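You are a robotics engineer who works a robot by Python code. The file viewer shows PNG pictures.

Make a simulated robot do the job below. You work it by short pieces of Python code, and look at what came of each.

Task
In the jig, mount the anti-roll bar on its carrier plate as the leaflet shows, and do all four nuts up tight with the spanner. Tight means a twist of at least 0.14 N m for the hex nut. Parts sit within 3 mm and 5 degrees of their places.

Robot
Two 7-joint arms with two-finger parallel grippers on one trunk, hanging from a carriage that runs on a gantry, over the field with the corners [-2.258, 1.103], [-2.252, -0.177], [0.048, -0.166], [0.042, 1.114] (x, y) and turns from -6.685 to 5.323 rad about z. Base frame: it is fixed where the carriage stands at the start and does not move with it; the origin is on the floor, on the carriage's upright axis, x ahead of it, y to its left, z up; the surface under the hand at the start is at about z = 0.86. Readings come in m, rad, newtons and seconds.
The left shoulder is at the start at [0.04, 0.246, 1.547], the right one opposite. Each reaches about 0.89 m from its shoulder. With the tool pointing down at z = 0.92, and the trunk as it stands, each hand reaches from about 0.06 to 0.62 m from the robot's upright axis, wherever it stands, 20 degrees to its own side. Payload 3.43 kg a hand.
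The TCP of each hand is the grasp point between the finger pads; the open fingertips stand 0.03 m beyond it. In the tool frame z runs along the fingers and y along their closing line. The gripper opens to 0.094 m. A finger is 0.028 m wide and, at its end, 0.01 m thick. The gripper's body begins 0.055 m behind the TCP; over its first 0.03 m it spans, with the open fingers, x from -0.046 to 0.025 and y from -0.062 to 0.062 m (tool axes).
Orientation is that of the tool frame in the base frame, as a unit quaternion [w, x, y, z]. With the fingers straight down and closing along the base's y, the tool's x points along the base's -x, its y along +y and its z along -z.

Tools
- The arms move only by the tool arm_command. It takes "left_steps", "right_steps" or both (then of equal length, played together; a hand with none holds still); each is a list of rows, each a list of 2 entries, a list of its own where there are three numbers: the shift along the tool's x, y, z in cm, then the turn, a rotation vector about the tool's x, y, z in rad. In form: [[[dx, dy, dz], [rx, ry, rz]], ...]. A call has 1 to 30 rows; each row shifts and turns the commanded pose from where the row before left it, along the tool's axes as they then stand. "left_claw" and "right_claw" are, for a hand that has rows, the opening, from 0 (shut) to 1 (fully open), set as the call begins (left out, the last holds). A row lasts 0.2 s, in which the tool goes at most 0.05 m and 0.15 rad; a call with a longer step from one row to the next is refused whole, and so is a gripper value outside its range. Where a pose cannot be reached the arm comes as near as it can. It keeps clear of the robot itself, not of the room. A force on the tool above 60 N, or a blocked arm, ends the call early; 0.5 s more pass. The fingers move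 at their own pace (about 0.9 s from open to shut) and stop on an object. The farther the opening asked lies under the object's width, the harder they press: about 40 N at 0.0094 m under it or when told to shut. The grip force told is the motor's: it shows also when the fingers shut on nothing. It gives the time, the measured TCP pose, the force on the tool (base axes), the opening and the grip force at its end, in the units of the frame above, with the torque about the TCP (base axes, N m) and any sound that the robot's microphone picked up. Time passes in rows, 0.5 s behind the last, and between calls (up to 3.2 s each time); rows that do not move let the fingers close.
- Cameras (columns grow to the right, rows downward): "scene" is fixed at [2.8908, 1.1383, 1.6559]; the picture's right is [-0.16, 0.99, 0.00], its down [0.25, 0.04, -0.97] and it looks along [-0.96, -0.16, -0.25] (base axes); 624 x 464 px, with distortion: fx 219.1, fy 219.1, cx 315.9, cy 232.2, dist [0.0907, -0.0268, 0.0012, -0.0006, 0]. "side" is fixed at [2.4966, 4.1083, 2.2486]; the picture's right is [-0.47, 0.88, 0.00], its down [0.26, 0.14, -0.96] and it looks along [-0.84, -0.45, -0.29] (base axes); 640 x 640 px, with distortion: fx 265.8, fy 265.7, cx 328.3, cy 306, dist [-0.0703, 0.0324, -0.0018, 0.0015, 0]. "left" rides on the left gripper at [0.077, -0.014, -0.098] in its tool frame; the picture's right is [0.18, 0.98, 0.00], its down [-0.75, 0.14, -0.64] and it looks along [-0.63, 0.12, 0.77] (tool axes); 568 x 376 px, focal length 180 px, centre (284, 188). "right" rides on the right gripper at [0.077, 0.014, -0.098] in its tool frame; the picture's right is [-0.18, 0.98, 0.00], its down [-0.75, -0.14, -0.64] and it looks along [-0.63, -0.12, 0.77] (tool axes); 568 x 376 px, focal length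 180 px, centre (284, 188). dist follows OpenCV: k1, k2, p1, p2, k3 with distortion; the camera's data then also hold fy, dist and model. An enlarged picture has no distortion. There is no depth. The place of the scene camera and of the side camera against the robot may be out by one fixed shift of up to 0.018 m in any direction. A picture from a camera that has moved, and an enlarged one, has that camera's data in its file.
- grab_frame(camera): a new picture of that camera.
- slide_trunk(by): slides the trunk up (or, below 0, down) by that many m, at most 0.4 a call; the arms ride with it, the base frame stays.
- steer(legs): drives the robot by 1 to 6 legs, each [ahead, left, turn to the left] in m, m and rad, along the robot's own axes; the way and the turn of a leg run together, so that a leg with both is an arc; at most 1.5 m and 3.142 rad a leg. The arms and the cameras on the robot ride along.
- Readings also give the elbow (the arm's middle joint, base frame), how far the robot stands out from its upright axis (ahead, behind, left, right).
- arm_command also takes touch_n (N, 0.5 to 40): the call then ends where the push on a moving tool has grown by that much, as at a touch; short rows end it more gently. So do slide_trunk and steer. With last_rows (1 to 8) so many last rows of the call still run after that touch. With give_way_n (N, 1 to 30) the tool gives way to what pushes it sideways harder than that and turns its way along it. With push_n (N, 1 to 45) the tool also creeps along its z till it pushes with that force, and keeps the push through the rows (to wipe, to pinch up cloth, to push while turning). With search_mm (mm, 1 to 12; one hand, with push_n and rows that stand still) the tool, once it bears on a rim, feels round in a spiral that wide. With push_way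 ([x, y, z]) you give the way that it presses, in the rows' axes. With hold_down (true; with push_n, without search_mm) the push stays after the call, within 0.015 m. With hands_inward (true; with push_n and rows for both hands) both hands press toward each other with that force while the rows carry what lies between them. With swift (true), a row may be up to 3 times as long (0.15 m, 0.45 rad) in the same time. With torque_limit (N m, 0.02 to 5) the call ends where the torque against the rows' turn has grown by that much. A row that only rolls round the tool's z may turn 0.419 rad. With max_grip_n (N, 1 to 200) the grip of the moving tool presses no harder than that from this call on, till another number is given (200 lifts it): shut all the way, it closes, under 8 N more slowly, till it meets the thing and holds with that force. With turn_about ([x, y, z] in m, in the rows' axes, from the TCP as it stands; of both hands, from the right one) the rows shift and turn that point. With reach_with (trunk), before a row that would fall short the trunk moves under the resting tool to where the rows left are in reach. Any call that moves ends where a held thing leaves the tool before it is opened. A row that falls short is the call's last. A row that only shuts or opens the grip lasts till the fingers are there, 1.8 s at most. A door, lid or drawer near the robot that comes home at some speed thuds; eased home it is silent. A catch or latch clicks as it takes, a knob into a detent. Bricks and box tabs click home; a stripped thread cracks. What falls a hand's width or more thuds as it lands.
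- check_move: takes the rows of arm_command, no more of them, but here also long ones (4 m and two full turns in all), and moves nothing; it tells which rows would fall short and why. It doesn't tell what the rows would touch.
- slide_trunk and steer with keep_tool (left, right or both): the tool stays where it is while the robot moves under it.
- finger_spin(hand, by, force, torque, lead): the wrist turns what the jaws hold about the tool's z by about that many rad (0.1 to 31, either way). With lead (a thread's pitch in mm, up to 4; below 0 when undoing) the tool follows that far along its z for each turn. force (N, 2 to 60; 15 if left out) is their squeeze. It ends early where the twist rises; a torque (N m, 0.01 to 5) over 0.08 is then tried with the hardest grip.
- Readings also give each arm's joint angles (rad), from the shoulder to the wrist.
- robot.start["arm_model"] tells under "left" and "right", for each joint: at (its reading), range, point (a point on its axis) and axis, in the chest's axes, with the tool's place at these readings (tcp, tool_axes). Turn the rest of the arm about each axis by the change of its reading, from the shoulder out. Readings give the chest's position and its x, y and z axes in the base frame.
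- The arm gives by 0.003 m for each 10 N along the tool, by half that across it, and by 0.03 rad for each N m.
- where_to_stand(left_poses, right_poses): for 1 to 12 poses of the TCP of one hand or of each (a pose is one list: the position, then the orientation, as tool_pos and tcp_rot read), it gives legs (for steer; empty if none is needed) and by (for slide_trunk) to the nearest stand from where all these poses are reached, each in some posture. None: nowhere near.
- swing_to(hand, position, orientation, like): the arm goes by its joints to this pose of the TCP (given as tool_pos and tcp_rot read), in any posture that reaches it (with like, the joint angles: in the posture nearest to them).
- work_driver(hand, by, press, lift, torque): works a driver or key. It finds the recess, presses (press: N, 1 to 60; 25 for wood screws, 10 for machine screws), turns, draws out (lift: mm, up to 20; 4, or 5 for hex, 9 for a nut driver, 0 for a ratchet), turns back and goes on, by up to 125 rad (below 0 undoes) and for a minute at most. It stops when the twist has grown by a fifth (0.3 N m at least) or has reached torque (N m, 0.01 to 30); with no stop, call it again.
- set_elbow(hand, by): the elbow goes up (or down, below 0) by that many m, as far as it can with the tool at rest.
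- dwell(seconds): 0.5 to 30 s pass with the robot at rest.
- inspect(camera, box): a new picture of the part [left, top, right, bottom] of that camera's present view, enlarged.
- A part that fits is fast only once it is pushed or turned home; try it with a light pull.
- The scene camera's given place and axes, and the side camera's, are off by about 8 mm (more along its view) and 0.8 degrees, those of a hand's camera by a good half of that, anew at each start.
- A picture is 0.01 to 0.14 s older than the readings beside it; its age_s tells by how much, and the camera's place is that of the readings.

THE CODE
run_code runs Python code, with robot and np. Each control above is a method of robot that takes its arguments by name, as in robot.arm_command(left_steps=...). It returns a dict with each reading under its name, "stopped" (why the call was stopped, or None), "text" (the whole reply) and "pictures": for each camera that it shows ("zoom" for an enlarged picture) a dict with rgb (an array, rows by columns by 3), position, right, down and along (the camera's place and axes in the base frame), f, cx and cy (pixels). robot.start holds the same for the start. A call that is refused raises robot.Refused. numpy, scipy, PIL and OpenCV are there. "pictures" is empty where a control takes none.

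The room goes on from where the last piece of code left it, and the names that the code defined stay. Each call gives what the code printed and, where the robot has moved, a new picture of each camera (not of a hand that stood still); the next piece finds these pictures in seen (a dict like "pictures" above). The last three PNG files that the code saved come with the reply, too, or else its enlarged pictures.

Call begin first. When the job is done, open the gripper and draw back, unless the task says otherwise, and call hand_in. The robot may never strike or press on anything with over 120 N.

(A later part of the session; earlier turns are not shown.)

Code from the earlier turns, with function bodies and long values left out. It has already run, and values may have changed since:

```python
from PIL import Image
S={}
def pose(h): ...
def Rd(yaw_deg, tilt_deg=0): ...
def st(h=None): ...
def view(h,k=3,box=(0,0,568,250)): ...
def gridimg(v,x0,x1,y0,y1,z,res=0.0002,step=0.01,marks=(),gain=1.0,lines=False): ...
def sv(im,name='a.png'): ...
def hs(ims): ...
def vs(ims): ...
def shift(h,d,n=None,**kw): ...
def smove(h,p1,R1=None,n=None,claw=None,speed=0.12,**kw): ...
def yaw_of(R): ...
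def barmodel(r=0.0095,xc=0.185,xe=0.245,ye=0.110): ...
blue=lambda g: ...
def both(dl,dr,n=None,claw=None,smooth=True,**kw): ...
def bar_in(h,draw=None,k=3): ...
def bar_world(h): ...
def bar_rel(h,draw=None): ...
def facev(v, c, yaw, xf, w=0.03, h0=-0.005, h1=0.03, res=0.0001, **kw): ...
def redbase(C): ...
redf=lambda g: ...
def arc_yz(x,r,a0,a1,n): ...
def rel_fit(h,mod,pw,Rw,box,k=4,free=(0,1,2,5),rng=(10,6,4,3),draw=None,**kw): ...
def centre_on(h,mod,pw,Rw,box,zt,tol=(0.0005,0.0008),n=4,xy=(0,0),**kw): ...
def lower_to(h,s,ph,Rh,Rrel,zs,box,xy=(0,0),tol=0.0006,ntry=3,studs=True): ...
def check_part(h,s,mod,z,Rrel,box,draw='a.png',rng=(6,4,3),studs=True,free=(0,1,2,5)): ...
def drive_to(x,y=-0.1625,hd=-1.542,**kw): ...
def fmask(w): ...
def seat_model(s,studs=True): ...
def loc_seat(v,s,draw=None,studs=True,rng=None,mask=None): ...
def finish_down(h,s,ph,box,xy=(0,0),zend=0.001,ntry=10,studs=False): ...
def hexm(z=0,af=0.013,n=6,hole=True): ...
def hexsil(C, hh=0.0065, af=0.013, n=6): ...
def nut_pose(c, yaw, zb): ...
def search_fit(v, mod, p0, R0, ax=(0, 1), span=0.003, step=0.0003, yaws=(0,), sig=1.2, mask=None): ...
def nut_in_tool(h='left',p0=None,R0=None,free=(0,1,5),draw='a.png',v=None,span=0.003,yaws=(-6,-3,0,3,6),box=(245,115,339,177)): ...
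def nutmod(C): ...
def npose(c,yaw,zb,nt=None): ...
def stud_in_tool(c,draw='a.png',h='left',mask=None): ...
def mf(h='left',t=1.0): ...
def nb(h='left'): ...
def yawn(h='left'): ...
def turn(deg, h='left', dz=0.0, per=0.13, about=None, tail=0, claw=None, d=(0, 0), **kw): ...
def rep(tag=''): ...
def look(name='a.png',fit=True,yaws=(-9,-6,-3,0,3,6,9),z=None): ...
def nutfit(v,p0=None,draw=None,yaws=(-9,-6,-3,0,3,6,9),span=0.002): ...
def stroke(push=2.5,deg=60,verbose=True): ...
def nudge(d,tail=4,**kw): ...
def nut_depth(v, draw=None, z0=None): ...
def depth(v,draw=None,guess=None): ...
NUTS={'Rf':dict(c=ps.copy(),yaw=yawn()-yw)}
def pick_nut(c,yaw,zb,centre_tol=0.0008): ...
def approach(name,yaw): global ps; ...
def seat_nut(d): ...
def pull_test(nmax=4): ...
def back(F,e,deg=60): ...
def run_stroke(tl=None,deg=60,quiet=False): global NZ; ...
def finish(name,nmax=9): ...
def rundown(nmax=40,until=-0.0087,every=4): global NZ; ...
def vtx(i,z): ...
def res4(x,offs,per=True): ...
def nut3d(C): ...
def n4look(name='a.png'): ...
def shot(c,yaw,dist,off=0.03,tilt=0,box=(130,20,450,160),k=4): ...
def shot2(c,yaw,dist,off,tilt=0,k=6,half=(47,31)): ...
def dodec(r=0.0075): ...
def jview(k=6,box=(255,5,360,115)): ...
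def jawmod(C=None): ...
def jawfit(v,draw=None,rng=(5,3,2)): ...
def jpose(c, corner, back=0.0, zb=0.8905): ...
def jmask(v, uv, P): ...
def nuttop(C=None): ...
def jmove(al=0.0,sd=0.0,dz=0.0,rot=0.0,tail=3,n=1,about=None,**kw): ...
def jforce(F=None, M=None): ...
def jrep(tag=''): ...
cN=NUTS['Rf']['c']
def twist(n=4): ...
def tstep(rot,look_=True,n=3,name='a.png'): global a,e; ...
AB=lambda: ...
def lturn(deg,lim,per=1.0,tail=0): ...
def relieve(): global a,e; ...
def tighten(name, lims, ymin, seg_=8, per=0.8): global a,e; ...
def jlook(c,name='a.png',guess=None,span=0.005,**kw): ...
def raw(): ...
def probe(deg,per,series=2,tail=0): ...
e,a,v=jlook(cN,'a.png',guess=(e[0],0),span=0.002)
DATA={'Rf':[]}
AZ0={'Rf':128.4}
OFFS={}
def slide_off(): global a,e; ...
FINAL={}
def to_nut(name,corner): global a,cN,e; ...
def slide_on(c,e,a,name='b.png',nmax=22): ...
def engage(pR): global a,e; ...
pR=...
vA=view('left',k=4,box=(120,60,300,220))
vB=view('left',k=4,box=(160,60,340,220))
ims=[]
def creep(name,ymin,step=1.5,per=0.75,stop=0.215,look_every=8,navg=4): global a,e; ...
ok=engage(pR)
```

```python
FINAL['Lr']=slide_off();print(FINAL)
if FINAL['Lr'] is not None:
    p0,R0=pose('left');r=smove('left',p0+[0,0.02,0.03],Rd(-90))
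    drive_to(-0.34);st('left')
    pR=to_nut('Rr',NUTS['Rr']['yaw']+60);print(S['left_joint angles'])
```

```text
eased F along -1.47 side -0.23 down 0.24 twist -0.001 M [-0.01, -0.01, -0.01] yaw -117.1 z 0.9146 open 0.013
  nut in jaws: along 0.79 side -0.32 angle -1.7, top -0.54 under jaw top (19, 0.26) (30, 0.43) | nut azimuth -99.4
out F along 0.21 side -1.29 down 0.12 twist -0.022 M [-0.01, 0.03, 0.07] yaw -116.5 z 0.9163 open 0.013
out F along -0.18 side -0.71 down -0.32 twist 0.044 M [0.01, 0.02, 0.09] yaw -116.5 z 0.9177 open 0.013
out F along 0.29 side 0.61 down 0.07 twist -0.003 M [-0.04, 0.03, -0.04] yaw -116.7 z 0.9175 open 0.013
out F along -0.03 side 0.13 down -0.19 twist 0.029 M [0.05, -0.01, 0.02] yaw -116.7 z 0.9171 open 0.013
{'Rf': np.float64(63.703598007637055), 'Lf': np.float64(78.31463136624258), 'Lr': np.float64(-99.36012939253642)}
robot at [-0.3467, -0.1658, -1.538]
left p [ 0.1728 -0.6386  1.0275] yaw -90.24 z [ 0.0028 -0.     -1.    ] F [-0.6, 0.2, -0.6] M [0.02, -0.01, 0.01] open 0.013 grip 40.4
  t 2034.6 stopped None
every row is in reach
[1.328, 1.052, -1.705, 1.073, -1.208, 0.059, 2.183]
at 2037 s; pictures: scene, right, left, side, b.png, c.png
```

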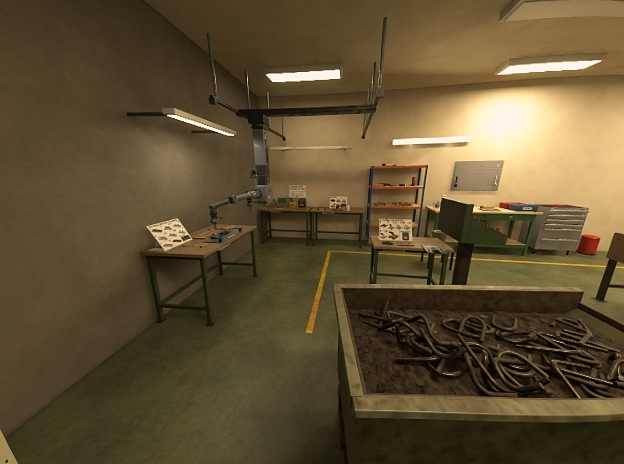

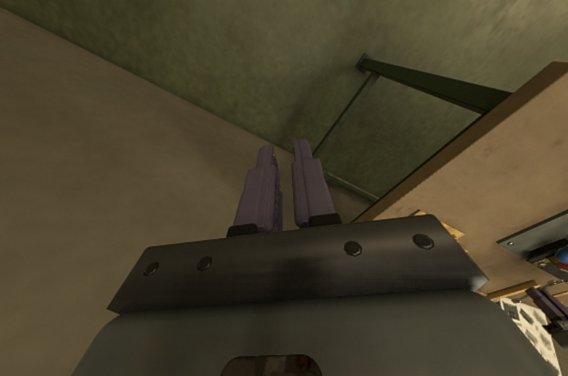

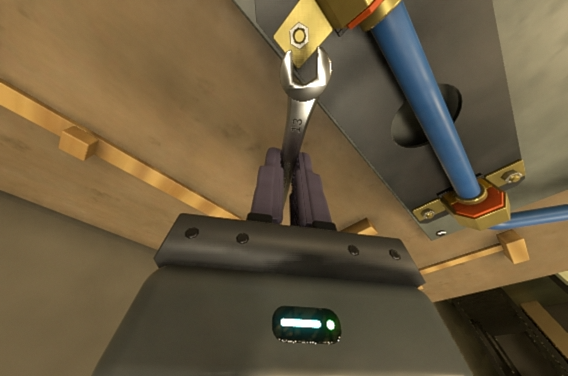

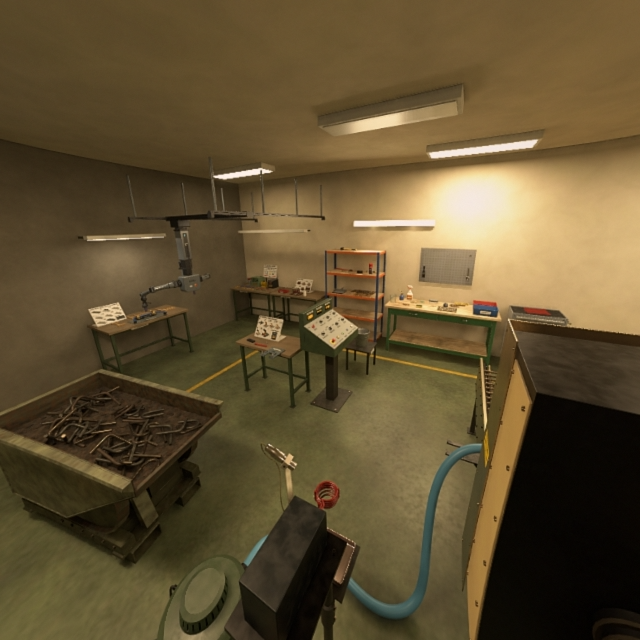

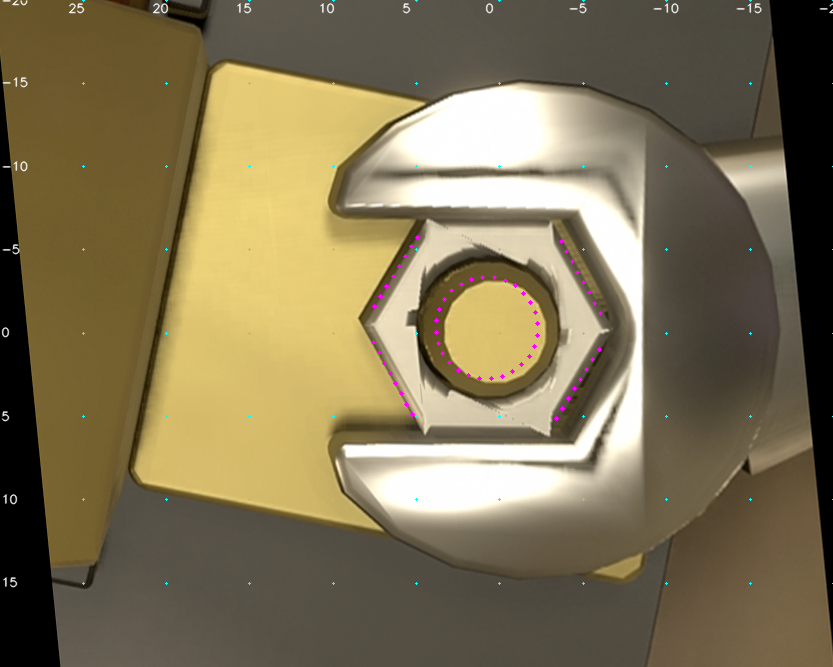

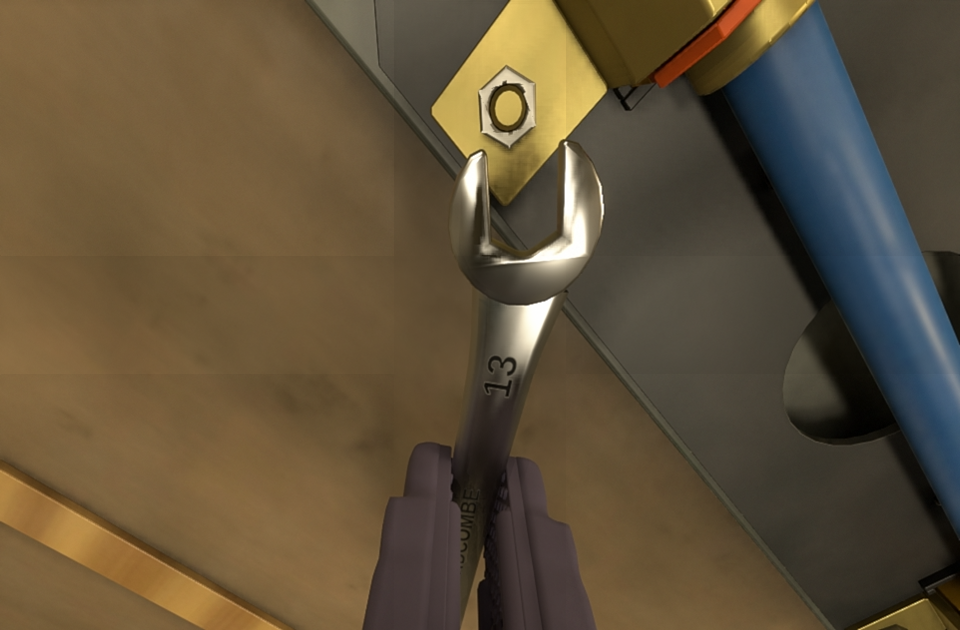

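```python
ok=engage(pR);print(ok)
if ok:
    DATA['Rr']=[];AZ0['Rr']=-39.4;relieve()
    res=creep('Rr',-124,stop=0.23);print(res)
```

```text
nut in jaws: along 16.99 side -0.35 angle 0.1, top 8.24 under jaw top (22, 0.35) (16, 0.18) | nut azimuth -39.4
 F along 0.04 side 0.22 down -0.26 twist -0.005 M [0.01, -0.01, -0.02] yaw -55.3 z 0.9188 open 0.013
  nut in jaws: along 17.26 side -0.18 angle -0.0, top 3.78 under jaw top (21, 0.57) (16, 0.06) | nut azimuth -39.3
 F along -0.07 side -0.11 down -0.06 twist 0.013 M [-0.04, -0.02, 0.02] yaw -55.3 z 0.9167 open 0.013
  nut in jaws: along 18.34 side 0.85 angle 0.1, top 1.85 under jaw top (25, 0.49) (16, 0.09) | nut azimuth -39.4
step 3.3 0.6 F along 0.11 side -0.16 down 0.37 twist -0.023 M [0.01, 0.03, -0.01] yaw -55.3 z 0.9153 open 0.013
  nut in jaws: along 14.80 side 0.15 angle 0.0, top 1.11 under jaw top (20, 0.42) (16, 0.11) | nut azimuth -39.3
step 1.2 0.0 F along -0.08 side -0.54 down 0.30 twist -0.016 M [0.01, 0.04, 0.02] yaw -55.2 z 0.9164 open 0.013
  nut in jaws: along 13.39 side -0.21 angle 0.1, top 1.16 under jaw top (22, 0.62) (16, 0.13) | nut azimuth -39.3
step 1.2 0.0 F along -0.08 side 0.25 down 0.25 twist 0.038 M [-0.01, 0.0, 0.02] yaw -55.2 z 0.915 open 0.013
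  nut in jaws: along 11.89 side -0.31 angle 0.1, top 0.56 under jaw top (21, 0.67) (16, 0.08) | nut azimuth -39.3
step 1.3 0.0 F along 0.15 side -0.87 down -0.01 twist -0.032 M [-0.06, 0.02, 0.03] yaw -55.2 z 0.9168 open 0.013
  nut in jaws: along 11.01 side -0.21 angle 0.2, top 1.73 under jaw top (22, 0.49) (24, 0.23) | nut azimuth -39.4
step 1.3 -0.1 F along -0.29 side -0.61 down 0.50 twist 0.053 M [0.01, 0.02, 0.09] yaw -55.1 z 0.9155 open 0.013
  nut in jaws: along 9.68 side -0.25 angle 0.1, top 0.81 under jaw top (20, 0.37) (23, 0.31) | nut azimuth -39.2
step 2.5 -0.1 F along -0.52 side -1.60 down -0.03 twist 0.009 M [0.04, 0.01, 0.11] yaw -55.1 z 0.9153 open 0.013
  nut in jaws: along 6.02 side -0.36 angle 0.5, top 0.47 under jaw top (18, 0.5) (22, 0.14) | nut azimuth -39.6
step 2.5 -0.2 F along -0.15 side -0.74 down -0.04 twist -0.028 M [0.01, 0.02, 0.02] yaw -55.2 z 0.9157 open 0.013
  nut in jaws: along 3.72 side -0.20 angle 0.0, top 0.59 under jaw top (24, 0.61) (27, 0.4) | nut azimuth -39.2
step 2.5 -0.1 F along -0.02 side 0.23 down -0.16 twist 0.006 M [-0.03, -0.01, -0.01] yaw -55.3 z 0.9147 open 0.013
  nut in jaws: along 1.32 side -0.10 angle 0.1, top 0.22 under jaw top (23, 0.39) (17, 0.18) | nut azimuth -39.4
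step 0.5 0.0 F along -1.31 side -0.18 down 0.16 twist -0.001 M [-0.01, -0.04, -0.01] yaw -55.3 z 0.9153 open 0.013
  nut in jaws: along 0.59 side 0.10 angle 0.1, top -0.05 under jaw top (25, 0.74) (21, 0.23) | nut azimuth -39.4
True
-2:-0.04 (-0 -3 0)  -1:-0.01 (-0 -1 -0)  1:0.06 (-1 -0 0)  2:-0.04 (0 -1 1)  4:0.03 (0 -1 -0)  6:0.06 (-0 -0 -0)  7:0.05 (1 -0 -0)  9:-0.06 (0 -1 0)  
  nut in jaws: along 0.77 side -0.07 angle -2.3, top 0.49 under jaw top (28, 0.67) (14, 0.22) | nut azimuth -48.9
10:0.04 (-1 -1 0)  11:0.03 (0 -1 -1)  13:0.01 (1 -2 -0)  14:-0.05 (-0 -2 -0)  16:0.05 (3 0 -1)  17:0.03 (2 0 0)  19:0.09 (-1 2 -1)  21:-0.10 (1 -0 -1)  
  nut in jaws: along 1.27 side -0.09 angle 0.9, top -0.04 under jaw top (19, 0.32) (19, 0.51) | nut azimuth -64.0
22:-0.09 (-1 0 2)  23:0.05 (-2 2 0)  25:-0.00 (0 -0 -1)  26:0.00 (2 -1 -1)  28:0.02 (1 -2 -1)  30:0.09 (1 0 -1)  31:0.11 (-0 0 -1)  33:0.05 (1 0 -1)  
  nut in jaws: along 0.93 side -0.15 angle -2.7, top 1.15 under jaw top (24, 0.65) (21, 0.21) | nut azimuth -72.6
34:0.06 (1 1 -1)  35:0.15 (0 2 -0)  37:0.06 (0 -0 -1)  39:0.16 (0 2 -0)  40:-0.01 (0 -1 -0)  41:0.04 (0 1 2)  43:0.09 (0 1 2)  44:0.12 (2 1 -0)  
  nut in jaws: along 1.24 side -0.10 angle -2.5, top 0.92 under jaw top (25, 0.62) (16, 0.22) | nut azimuth -84.4
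46:0.20 (2 1 -1)  47:0.17 (2 -0 -2)  49:0.14 (1 -1 -1)  50:0.14 (1 1 -0)  52:0.15 (1 1 2)  54:0.14 (0 2 2)  55:0.23 (0 3 2)  57:0.18 (-0 2 1)  
  nut in jaws: along 1.19 side -0.14 angle -3.0, top 1.04 under jaw top (25, 0.55) (20, 0.24) | nut azimuth -96.2
58:0.21 (0 0 0)  59:0.22 (1 -2 -2)  61:0.15 (0 -0 0)  63:0.09 (0 -1 -1)  64:0.08 (0 -0 -0)  65:0.21 (1 0 -0)  
  nut in jaws: along 1.55 side -0.46 angle -3.6, top 0.00 under jaw top (20, 0.35) (29, 0.3) | nut azimuth -103.9
0 10 0.021 +- 0.017 7
10 20 0.025 +- 0.017 6
20 30 -0.005 +- 0.025 7
30 40 0.084 +- 0.021 7
40 50 0.128 +- 0.021 6
50 60 0.182 +- 0.014 7
60 70 0.132 +- 0.027 4
swing
at 2086 s; pictures: scene, left, side, b.png, a.png
```

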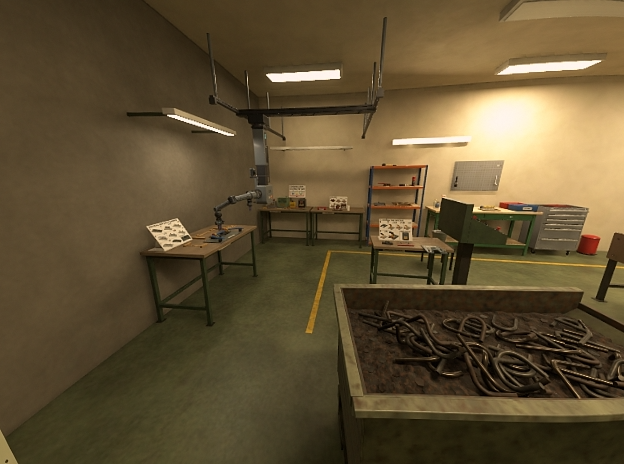

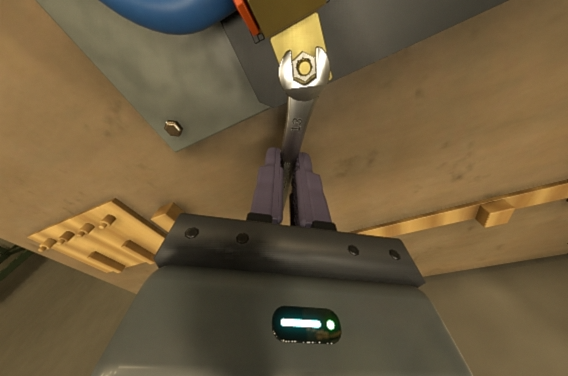

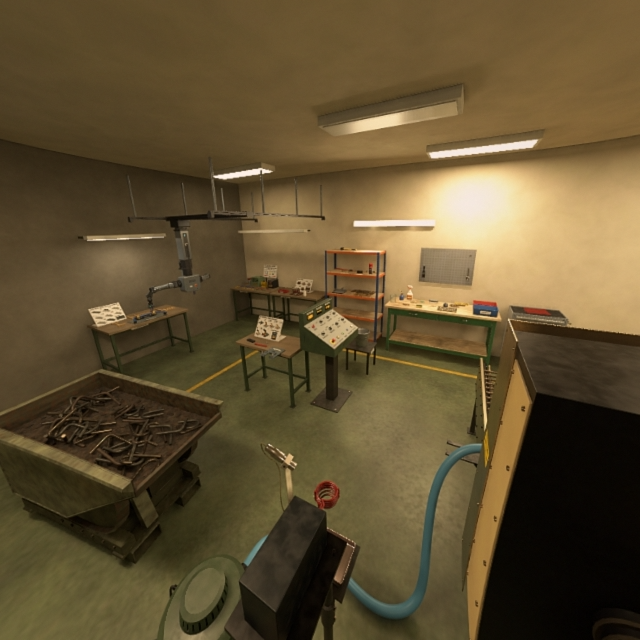

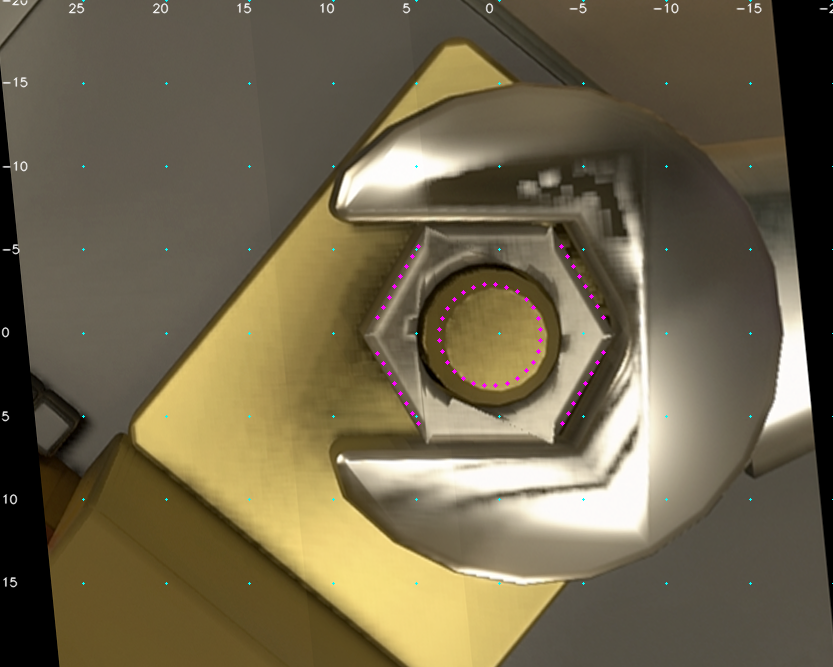

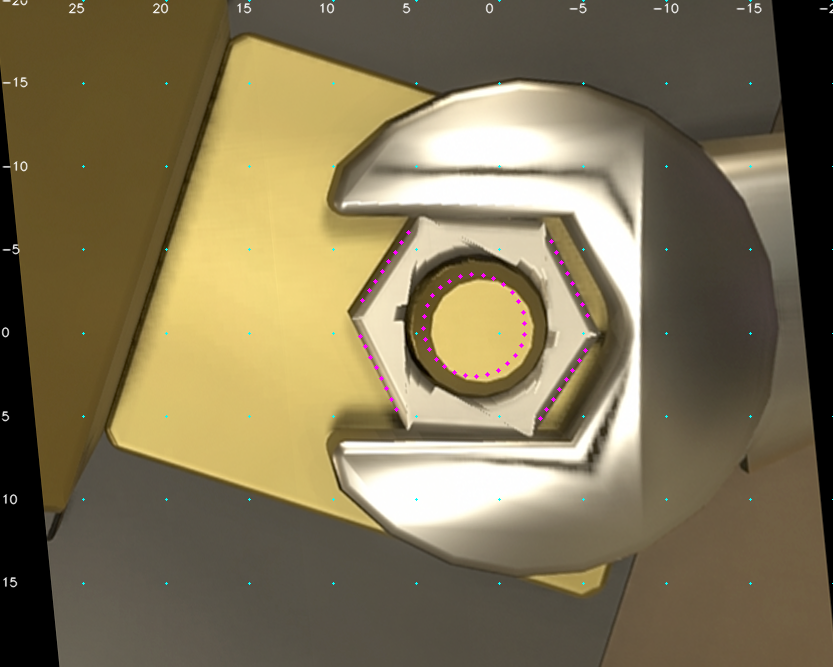

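```python
n0=len(DATA['Rr'])
res=creep('Rr',-129.5,step=1.5,per=1.5,stop=0.30,look_every=20);print(res,np.array(DATA['Rr'][n0:])[:,1].mean())
import PIL.ImageDraw as ID
im=Image.new('RGB',(900,500),'white');dr=ID.Draw(im)
X=lambda d:60+d*10.5;Y=lambda t:400-t*1050
for t in(0,0.1,0.14,0.2,0.3): dr.line([(60,Y(t)),(880,Y(t))],fill='red' if t==0.14 else 'gray');dr.text((15,Y(t)-5),str(t),fill='black')
for d_ in range(0,80,10): dr.text((X(d_)-5,485),str(d_),fill='black')
for k,col in zip(DATA,('black','blue','green','orange')):
    for d_,t in DATA[k]: dr.ellipse([X(d_)-3,Y(t)-3,X(d_)+3,Y(t)+3],fill=col)
im.save('b.png')
```

```text
67:0.18 (0 -0 -1)  68:0.25 (-0 0 2)  70:0.27 (-1 1 2)  71:0.18 (-3 -0 -1)  
  nut in jaws: along 1.30 side -0.44 angle -3.4, top 0.62 under jaw top (25, 0.42) (20, 0.05) | nut azimuth -110.0
0 10 0.021 +- 0.017 7
10 20 0.025 +- 0.017 6
20 30 -0.005 +- 0.025 7
30 40 0.084 +- 0.021 7
40 50 0.128 +- 0.021 6
50 60 0.182 +- 0.014 7
60 70 0.175 +- 0.026 7
70 80 0.180 +- 0.000 1
swing 0.21951454466222192
at 2089 s; pictures: scene, left, side, a.png, b.png
```

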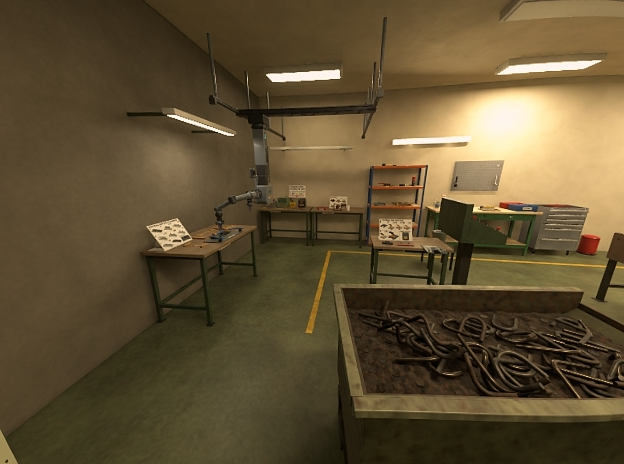

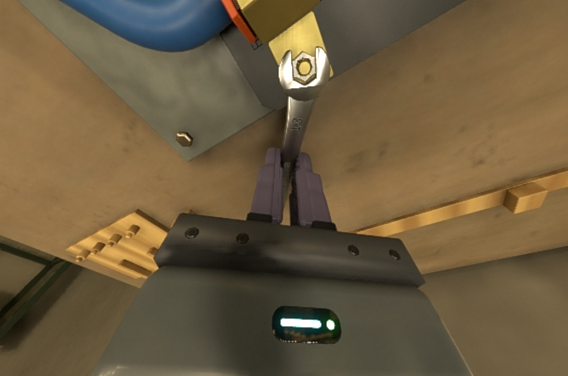

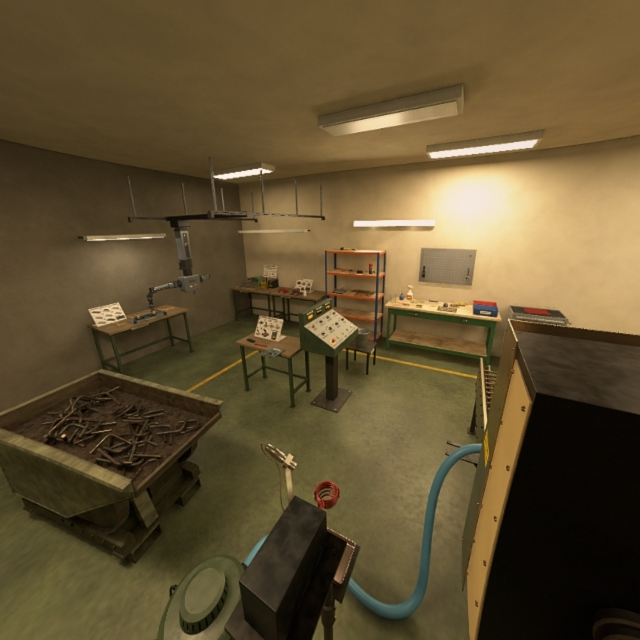

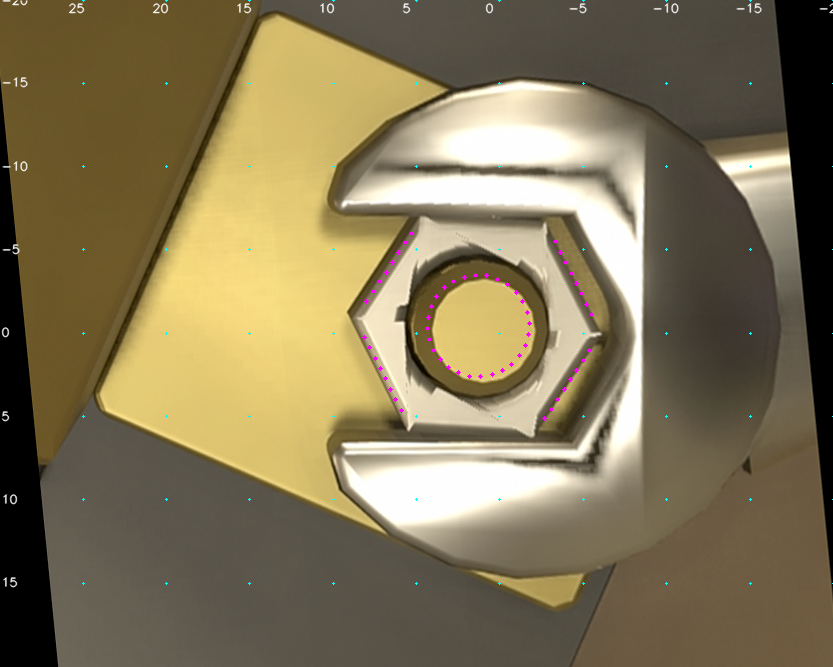

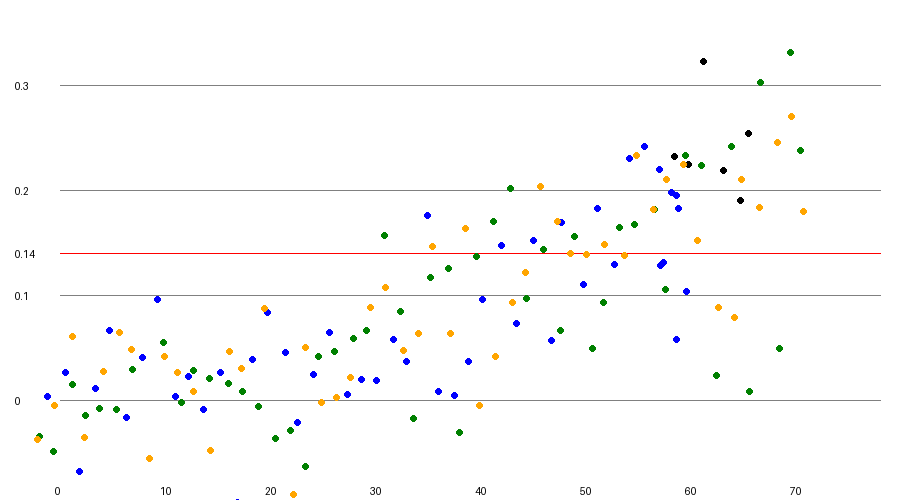

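```python
FINAL['Rr']=slide_off();print(FINAL)
if FINAL['Rr'] is not None:
    p0,R0=pose('left');r=smove('left',[0.14,-0.58,1.03],R0)
    r=smove('left',[0.10,-0.52,1.03],Rd(170))
    drive_to(-0.21);st('left')
    pR=to_nut('Rf',FINAL['Rf']+60);print(S['left_joint angles'])
    if pR:
        ok=engage(pR);print(ok)
```

```text
eased F along -1.80 side -1.27 down -0.23 twist 0.053 M [0.05, -0.03, 0.11] yaw -126.5 z 0.917 open 0.013
  nut in jaws: along 0.69 side -0.47 angle -0.1, top 1.17 under jaw top (25, 0.62) (21, 0.21) | nut azimuth -110.4
out F along -0.28 side -0.57 down 0.30 twist 0.006 M [0.0, -0.01, 0.04] yaw -126.3 z 0.9167 open 0.013
out F along 0.04 side -0.29 down 0.16 twist 0.009 M [0.03, 0.0, 0.03] yaw -126.0 z 0.9158 open 0.013
out F along 0.39 side 0.23 down 0.02 twist 0.009 M [0.0, -0.03, 0.0] yaw -126.0 z 0.9161 open 0.013
out F along -0.39 side 0.26 down 0.43 twist 0.014 M [-0.03, 0.01, -0.01] yaw -126.1 z 0.9163 open 0.013
{'Rf': np.float64(63.703598007637055), 'Lf': np.float64(78.31463136624258), 'Lr': np.float64(-99.36012939253642), 'Rr': np.float64(-110.36270218844162)}
robot at [-0.2163, -0.1616, -1.539]
left p [ 0.231  -0.5177  1.029 ] yaw 170.13 z [ 0.0058 -0.0025 -1.    ] F [-0.8, -0.1, -0.8] M [0.0, 0.02, 0.0] open 0.013 grip 40.3
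  t 2103.8 stopped None
every row is in reach
[1.206, 1.384, -1.789, 2.33, -1.18, -0.442, -0.433]
  nut in jaws: along 16.73 side -0.14 angle 0.3, top 9.50 under jaw top (28, 0.53) (16, 0.09) | nut azimuth 123.1
 F along 0.20 side 0.15 down -0.13 twist 0.017 M [0.0, 0.0, 0.01] yaw 107.4 z 0.9185 open 0.013
  nut in jaws: along 17.07 side -1.58 angle 0.6, top 3.81 under jaw top (18, 0.46) (16, 0.07) | nut azimuth 122.8
 F along 0.18 side 0.01 down -0.14 twist -0.012 M [0.0, 0.0, -0.01] yaw 107.4 z 0.9153 open 0.013
  nut in jaws: along 16.80 side -0.23 angle 0.1, top 0.50 under jaw top (21, 0.47) (16, 0.1) | nut azimuth 123.3
step 1.8 0.0 F along -0.43 side -0.29 down 0.17 twist 0.038 M [-0.03, 0.0, 0.05] yaw 107.4 z 0.9155 open 0.013
  nut in jaws: along 15.41 side -0.77 angle 0.3, top 0.43 under jaw top (24, 0.65) (13, 0.11) | nut azimuth 123.1
step 0.0 -0.5 F along -0.28 side 0.20 down -0.41 twist 0.008 M [-0.05, -0.01, -0.01] yaw 107.4 z 0.9157 open 0.013
  nut in jaws: along 15.37 side -0.43 angle 0.5, top 0.58 under jaw top (23, 0.64) (12, 0.1) | nut azimuth 122.9
step 1.2 -0.3 F along 0.04 side -0.31 down 0.13 twist -0.002 M [0.02, 0.0, 0.02] yaw 107.4 z 0.9155 open 0.013
  nut in jaws: along 14.16 side 0.20 angle 0.4, top 0.68 under jaw top (22, 0.41) (14, 0.05) | nut azimuth 123.0
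step 1.2 0.0 F along -0.17 side -0.18 down 0.25 twist 0.000 M [-0.03, -0.01, 0.01] yaw 107.4 z 0.9154 open 0.013
  nut in jaws: along 12.97 side -0.06 angle 0.5, top 0.68 under jaw top (26, 0.56) (16, 0.06) | nut azimuth 122.9
step 1.2 0.0 F along -0.11 side -0.40 down 0.14 twist -0.035 M [0.03, 0.0, -0.01] yaw 107.4 z 0.9159 open 0.013
  nut in jaws: along 10.64 side -0.13 angle 0.3, top 0.35 under jaw top (25, 0.58) (16, 0.02) | nut azimuth 123.1
step 1.3 -0.1 F along 0.41 side -0.06 down 0.36 twist -0.011 M [-0.02, 0.0, 0.0] yaw 107.4 z 0.9156 open 0.013
  nut in jaws: along 10.68 side -0.19 angle 0.4, top 0.46 under jaw top (23, 0.47) (16, 0.07) | nut azimuth 123.0
step 1.3 -0.0 F along 0.28 side 0.71 down 0.19 twist -0.066 M [0.0, 0.03, -0.11] yaw 107.2 z 0.9152 open 0.013
  nut in jaws: along 8.37 side 0.22 angle 0.1, top 0.17 under jaw top (20, 0.49) (15, 0.06) | nut azimuth 123.1
step 2.5 0.1 F along -0.20 side 2.02 down 0.23 twist 0.032 M [0.01, 0.04, -0.11] yaw 107.1 z 0.916 open 0.013
  nut in jaws: along 5.70 side 0.29 angle -0.3, top 0.55 under jaw top (26, 0.52) (16, 0.11) | nut azimuth 123.4
step 2.5 0.3 F along -0.44 side 1.12 down -0.33 twist -0.066 M [-0.03, 0.04, -0.15] yaw 107.5 z 0.9159 open 0.013
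  nut in jaws: along 2.83 side 0.28 angle -0.1, top 0.71 under jaw top (27, 0.58) (15, 0.09) | nut azimuth 123.6
step 2.0 0.2 F along 0.18 side 0.28 down -0.36 twist 0.026 M [0.03, -0.01, 0.01] yaw 107.8 z 0.9167 open 0.013
  nut in jaws: along 1.50 side 0.07 angle 0.4, top 0.93 under jaw top (25, 0.52) (16, 0.08) | nut azimuth 123.4
step 0.7 0.0 F along 0.19 side -0.26 down 0.11 twist 0.019 M [0.03, 0.03, 0.04] yaw 107.8 z 0.9162 open 0.013
  nut in jaws: along 0.67 side -0.08 angle 0.1, top 0.93 under jaw top (28, 0.59) (16, 0.07) | nut azimuth 123.7
True
at 2125 s; pictures: scene, right, left, side, c.png, a.png, b.png
```

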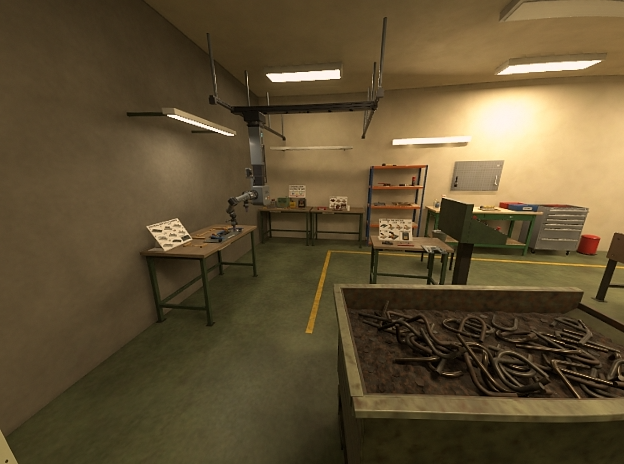

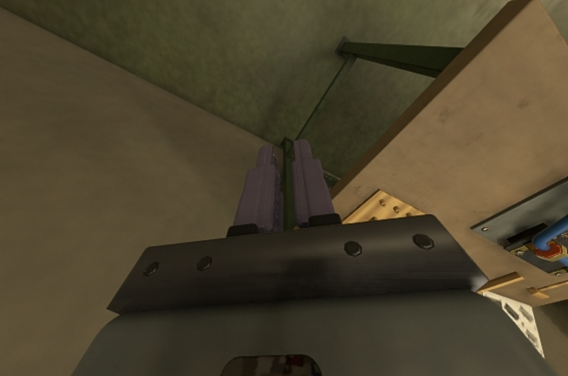

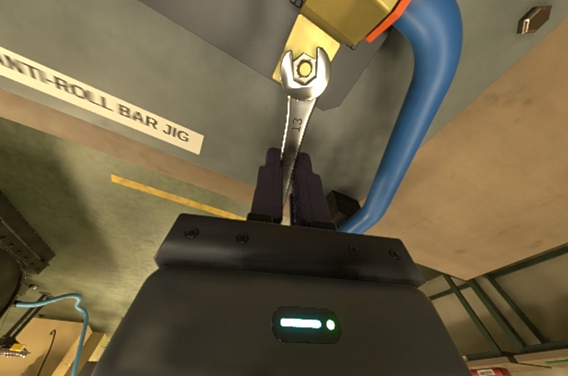

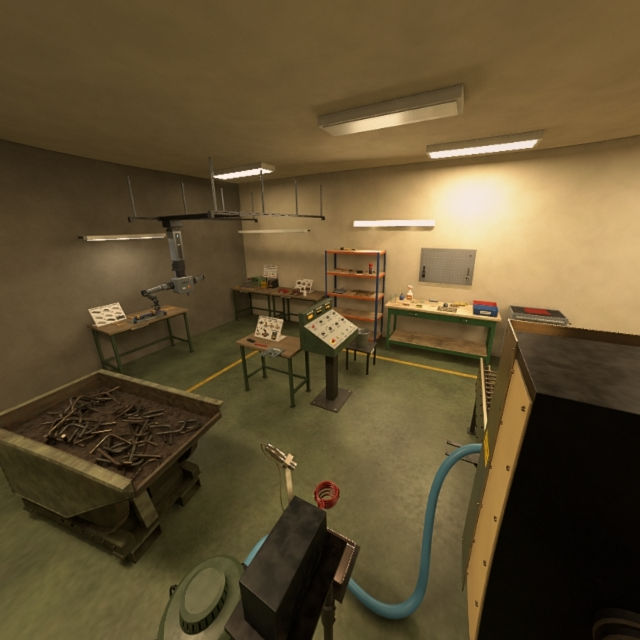

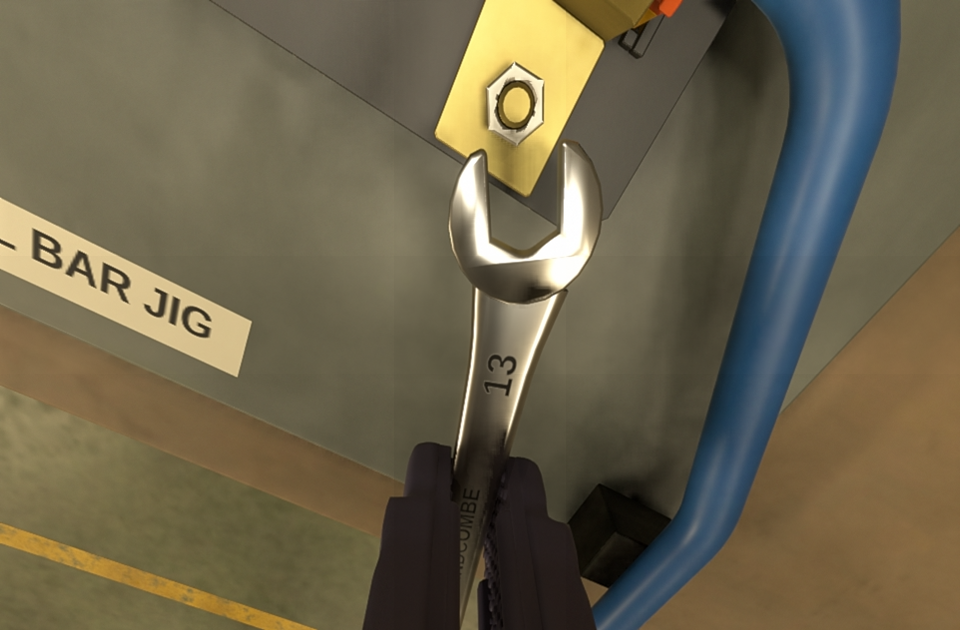

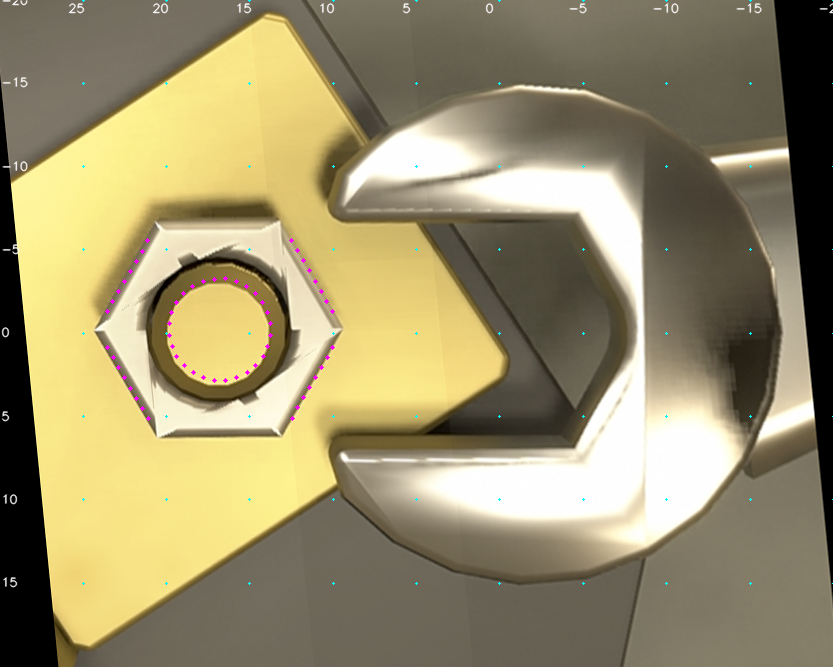

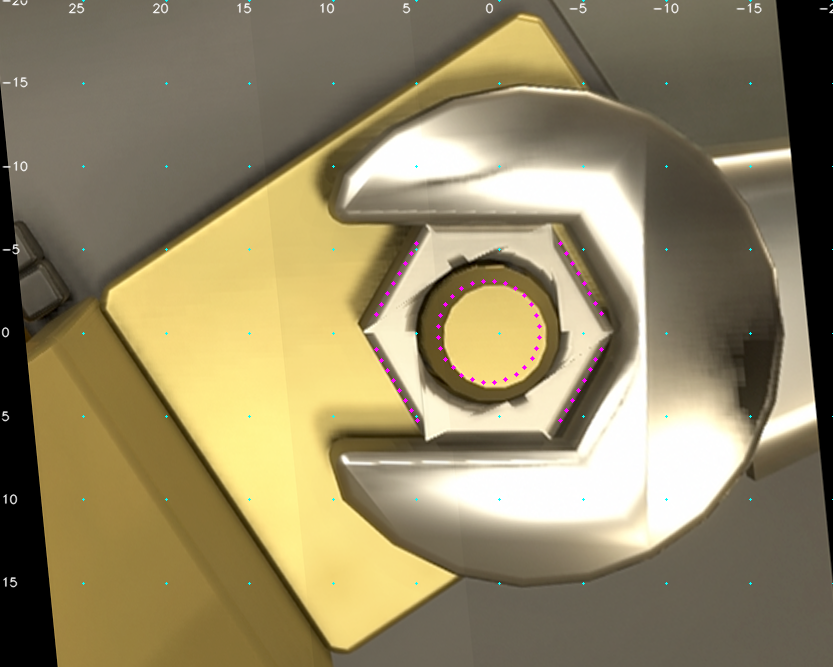

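```python
OFFS['Rf']=60;n0=len(DATA['Rf'])
jmove(0,0,0,rot=2.5,n=2,tail=0,about=AB())
res=creep('Rf',99.0,step=1.2,per=1.2,stop=0.33,look_every=20);print(res,np.round(np.array(DATA['Rf'][n0:])[:,1],2))
FINAL['Rf']=slide_off();print(FINAL)
if FINAL['Rf'] is not None:
    drive_to(0.03)
    pR=to_nut('Lf',FINAL['Lf']+60)
    if pR:
        ok=engage(pR);print(ok)
```

```text
65:0.12 (0 1 -0)  67:0.20 (-0 1 -0)  68:0.24 (-0 2 -0)  68:0.26 (-1 0 -1)  70:0.25 (0 1 -1)  
  nut in jaws: along 0.93 side -0.25 angle -6.2, top 0.24 under jaw top (24, 0.63) (17, 0.57) | nut azimuth 121.6
50 60 0.228 +- 0.003 2
60 70 0.228 +- 0.018 9
swing [0.12 0.2  0.24 0.26 0.25]
eased F along -2.53 side -1.25 down -0.82 twist -0.024 M [0.01, -0.03, 0.02] yaw 105.0 z 0.9146 open 0.013
  nut in jaws: along 0.76 side -0.12 angle 1.6, top -0.10 under jaw top (22, 0.46) (18, 0.2) | nut azimuth 119.4
out F along 1.62 side -1.52 down 0.64 twist -0.061 M [-0.03, -0.02, 0.07] yaw 105.1 z 0.9138 open 0.013
out F along 0.27 side -0.55 down 0.11 twist 0.058 M [0.01, -0.02, 0.1] yaw 105.1 z 0.9161 open 0.013
out F along -0.20 side -0.89 down -0.15 twist 0.042 M [0.01, 0.0, 0.1] yaw 105.1 z 0.9156 open 0.013
out F along -0.04 side 0.42 down 0.14 twist 0.019 M [-0.02, -0.02, -0.01] yaw 105.4 z 0.9154 open 0.013
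{'Rf': np.float64(119.35151552131342), 'Lf': np.float64(78.31463136624258), 'Lr': np.float64(-99.36012939253642), 'Rr': np.float64(-110.36270218844162)}
robot at [0.0255, -0.1598, -1.531]
every row is in reach
  nut in jaws: along 16.85 side -1.01 angle -0.2, top 7.90 under jaw top (24, 0.48) (16, 0.07) | nut azimuth 138.8
 F along 0.18 side 0.03 down 0.21 twist -0.001 M [-0.02, 0.02, 0.0] yaw 122.5 z 0.921 open 0.013
  nut in jaws: along 16.26 side 0.04 angle -0.3, top 4.98 under jaw top (27, 0.6) (16, 0.08) | nut azimuth 138.8
 F along -0.02 side -0.18 down 0.08 twist -0.062 M [-0.02, 0.0, -0.05] yaw 122.5 z 0.9153 open 0.013
  nut in jaws: along 16.91 side 0.77 angle -0.4, top -0.37 under jaw top (25, 0.53) (32, 0.62) | nut azimuth 138.9
step 1.9 0.5 F along -0.35 side -0.05 down 0.04 twist 0.012 M [0.0, 0.01, 0.01] yaw 122.5 z 0.9138 open 0.013
  nut in jaws: along 15.97 side -0.02 angle -0.1, top -0.51 under jaw top (20, 0.47) (16, 0.09) | nut azimuth 138.6
step 1.2 0.0 F along 0.06 side -0.01 down -0.02 twist -0.002 M [-0.01, 0.01, 0.0] yaw 122.5 z 0.9155 open 0.013
  nut in jaws: along 14.58 side 0.20 angle -0.3, top 0.68 under jaw top (23, 0.41) (15, 0.07) | nut azimuth 138.8
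step 1.2 0.0 F along 0.03 side 0.10 down 0.30 twist -0.004 M [0.03, 0.03, -0.01] yaw 122.5 z 0.9165 open 0.013
  nut in jaws: along 12.59 side -0.21 angle -0.2, top 0.52 under jaw top (24, 0.55) (17, 0.13) | nut azimuth 138.7
step 1.2 0.0 F along 0.15 side 0.03 down -0.23 twist -0.020 M [0.04, -0.02, -0.02] yaw 122.5 z 0.9164 open 0.013
  nut in jaws: along 11.24 side -0.14 angle 0.2, top 0.87 under jaw top (19, 0.46) (19, 0.06) | nut azimuth 138.3
step 1.3 0.0 F along 0.26 side -0.07 down -0.04 twist -0.019 M [-0.04, 0.02, -0.01] yaw 122.5 z 0.9173 open 0.013
  nut in jaws: along 9.08 side 0.13 angle -0.0, top 1.33 under jaw top (21, 0.49) (24, 0.23) | nut azimuth 138.5
step 2.5 -0.0 F along -0.18 side 0.09 down -0.02 twist -0.011 M [-0.01, -0.02, -0.02] yaw 122.5 z 0.9165 open 0.013
  nut in jaws: along 7.04 side 0.18 angle 0.3, top 1.07 under jaw top (27, 0.63) (24, 0.28) | nut azimuth 138.2
step 2.5 0.0 F along -0.01 side -0.14 down 0.03 twist -0.009 M [-0.03, 0.03, 0.0] yaw 122.5 z 0.9159 open 0.013
  nut in jaws: along 4.70 side -0.25 angle 0.1, top 1.05 under jaw top (23, 0.47) (15, 0.1) | nut azimuth 138.4
step 2.5 -0.0 F along -0.11 side -0.48 down -0.27 twist -0.001 M [0.01, -0.01, 0.03] yaw 122.5 z 0.9154 open 0.013
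  nut in jaws: along 3.43 side -0.05 angle -0.1, top 0.87 under jaw top (23, 0.51) (16, 0.06) | nut azimuth 138.6
step 2.5 -0.1 F along 0.12 side -0.00 down -0.11 twist -0.042 M [-0.01, 0.0, -0.04] yaw 122.4 z 0.9167 open 0.013
  nut in jaws: along 0.79 side 0.15 angle -0.0, top 0.73 under jaw top (28, 0.73) (20, 0.31) | nut azimuth 138.4
True
at 2154 s; pictures: scene, right, left, side, c.png, a.png, b.png
```

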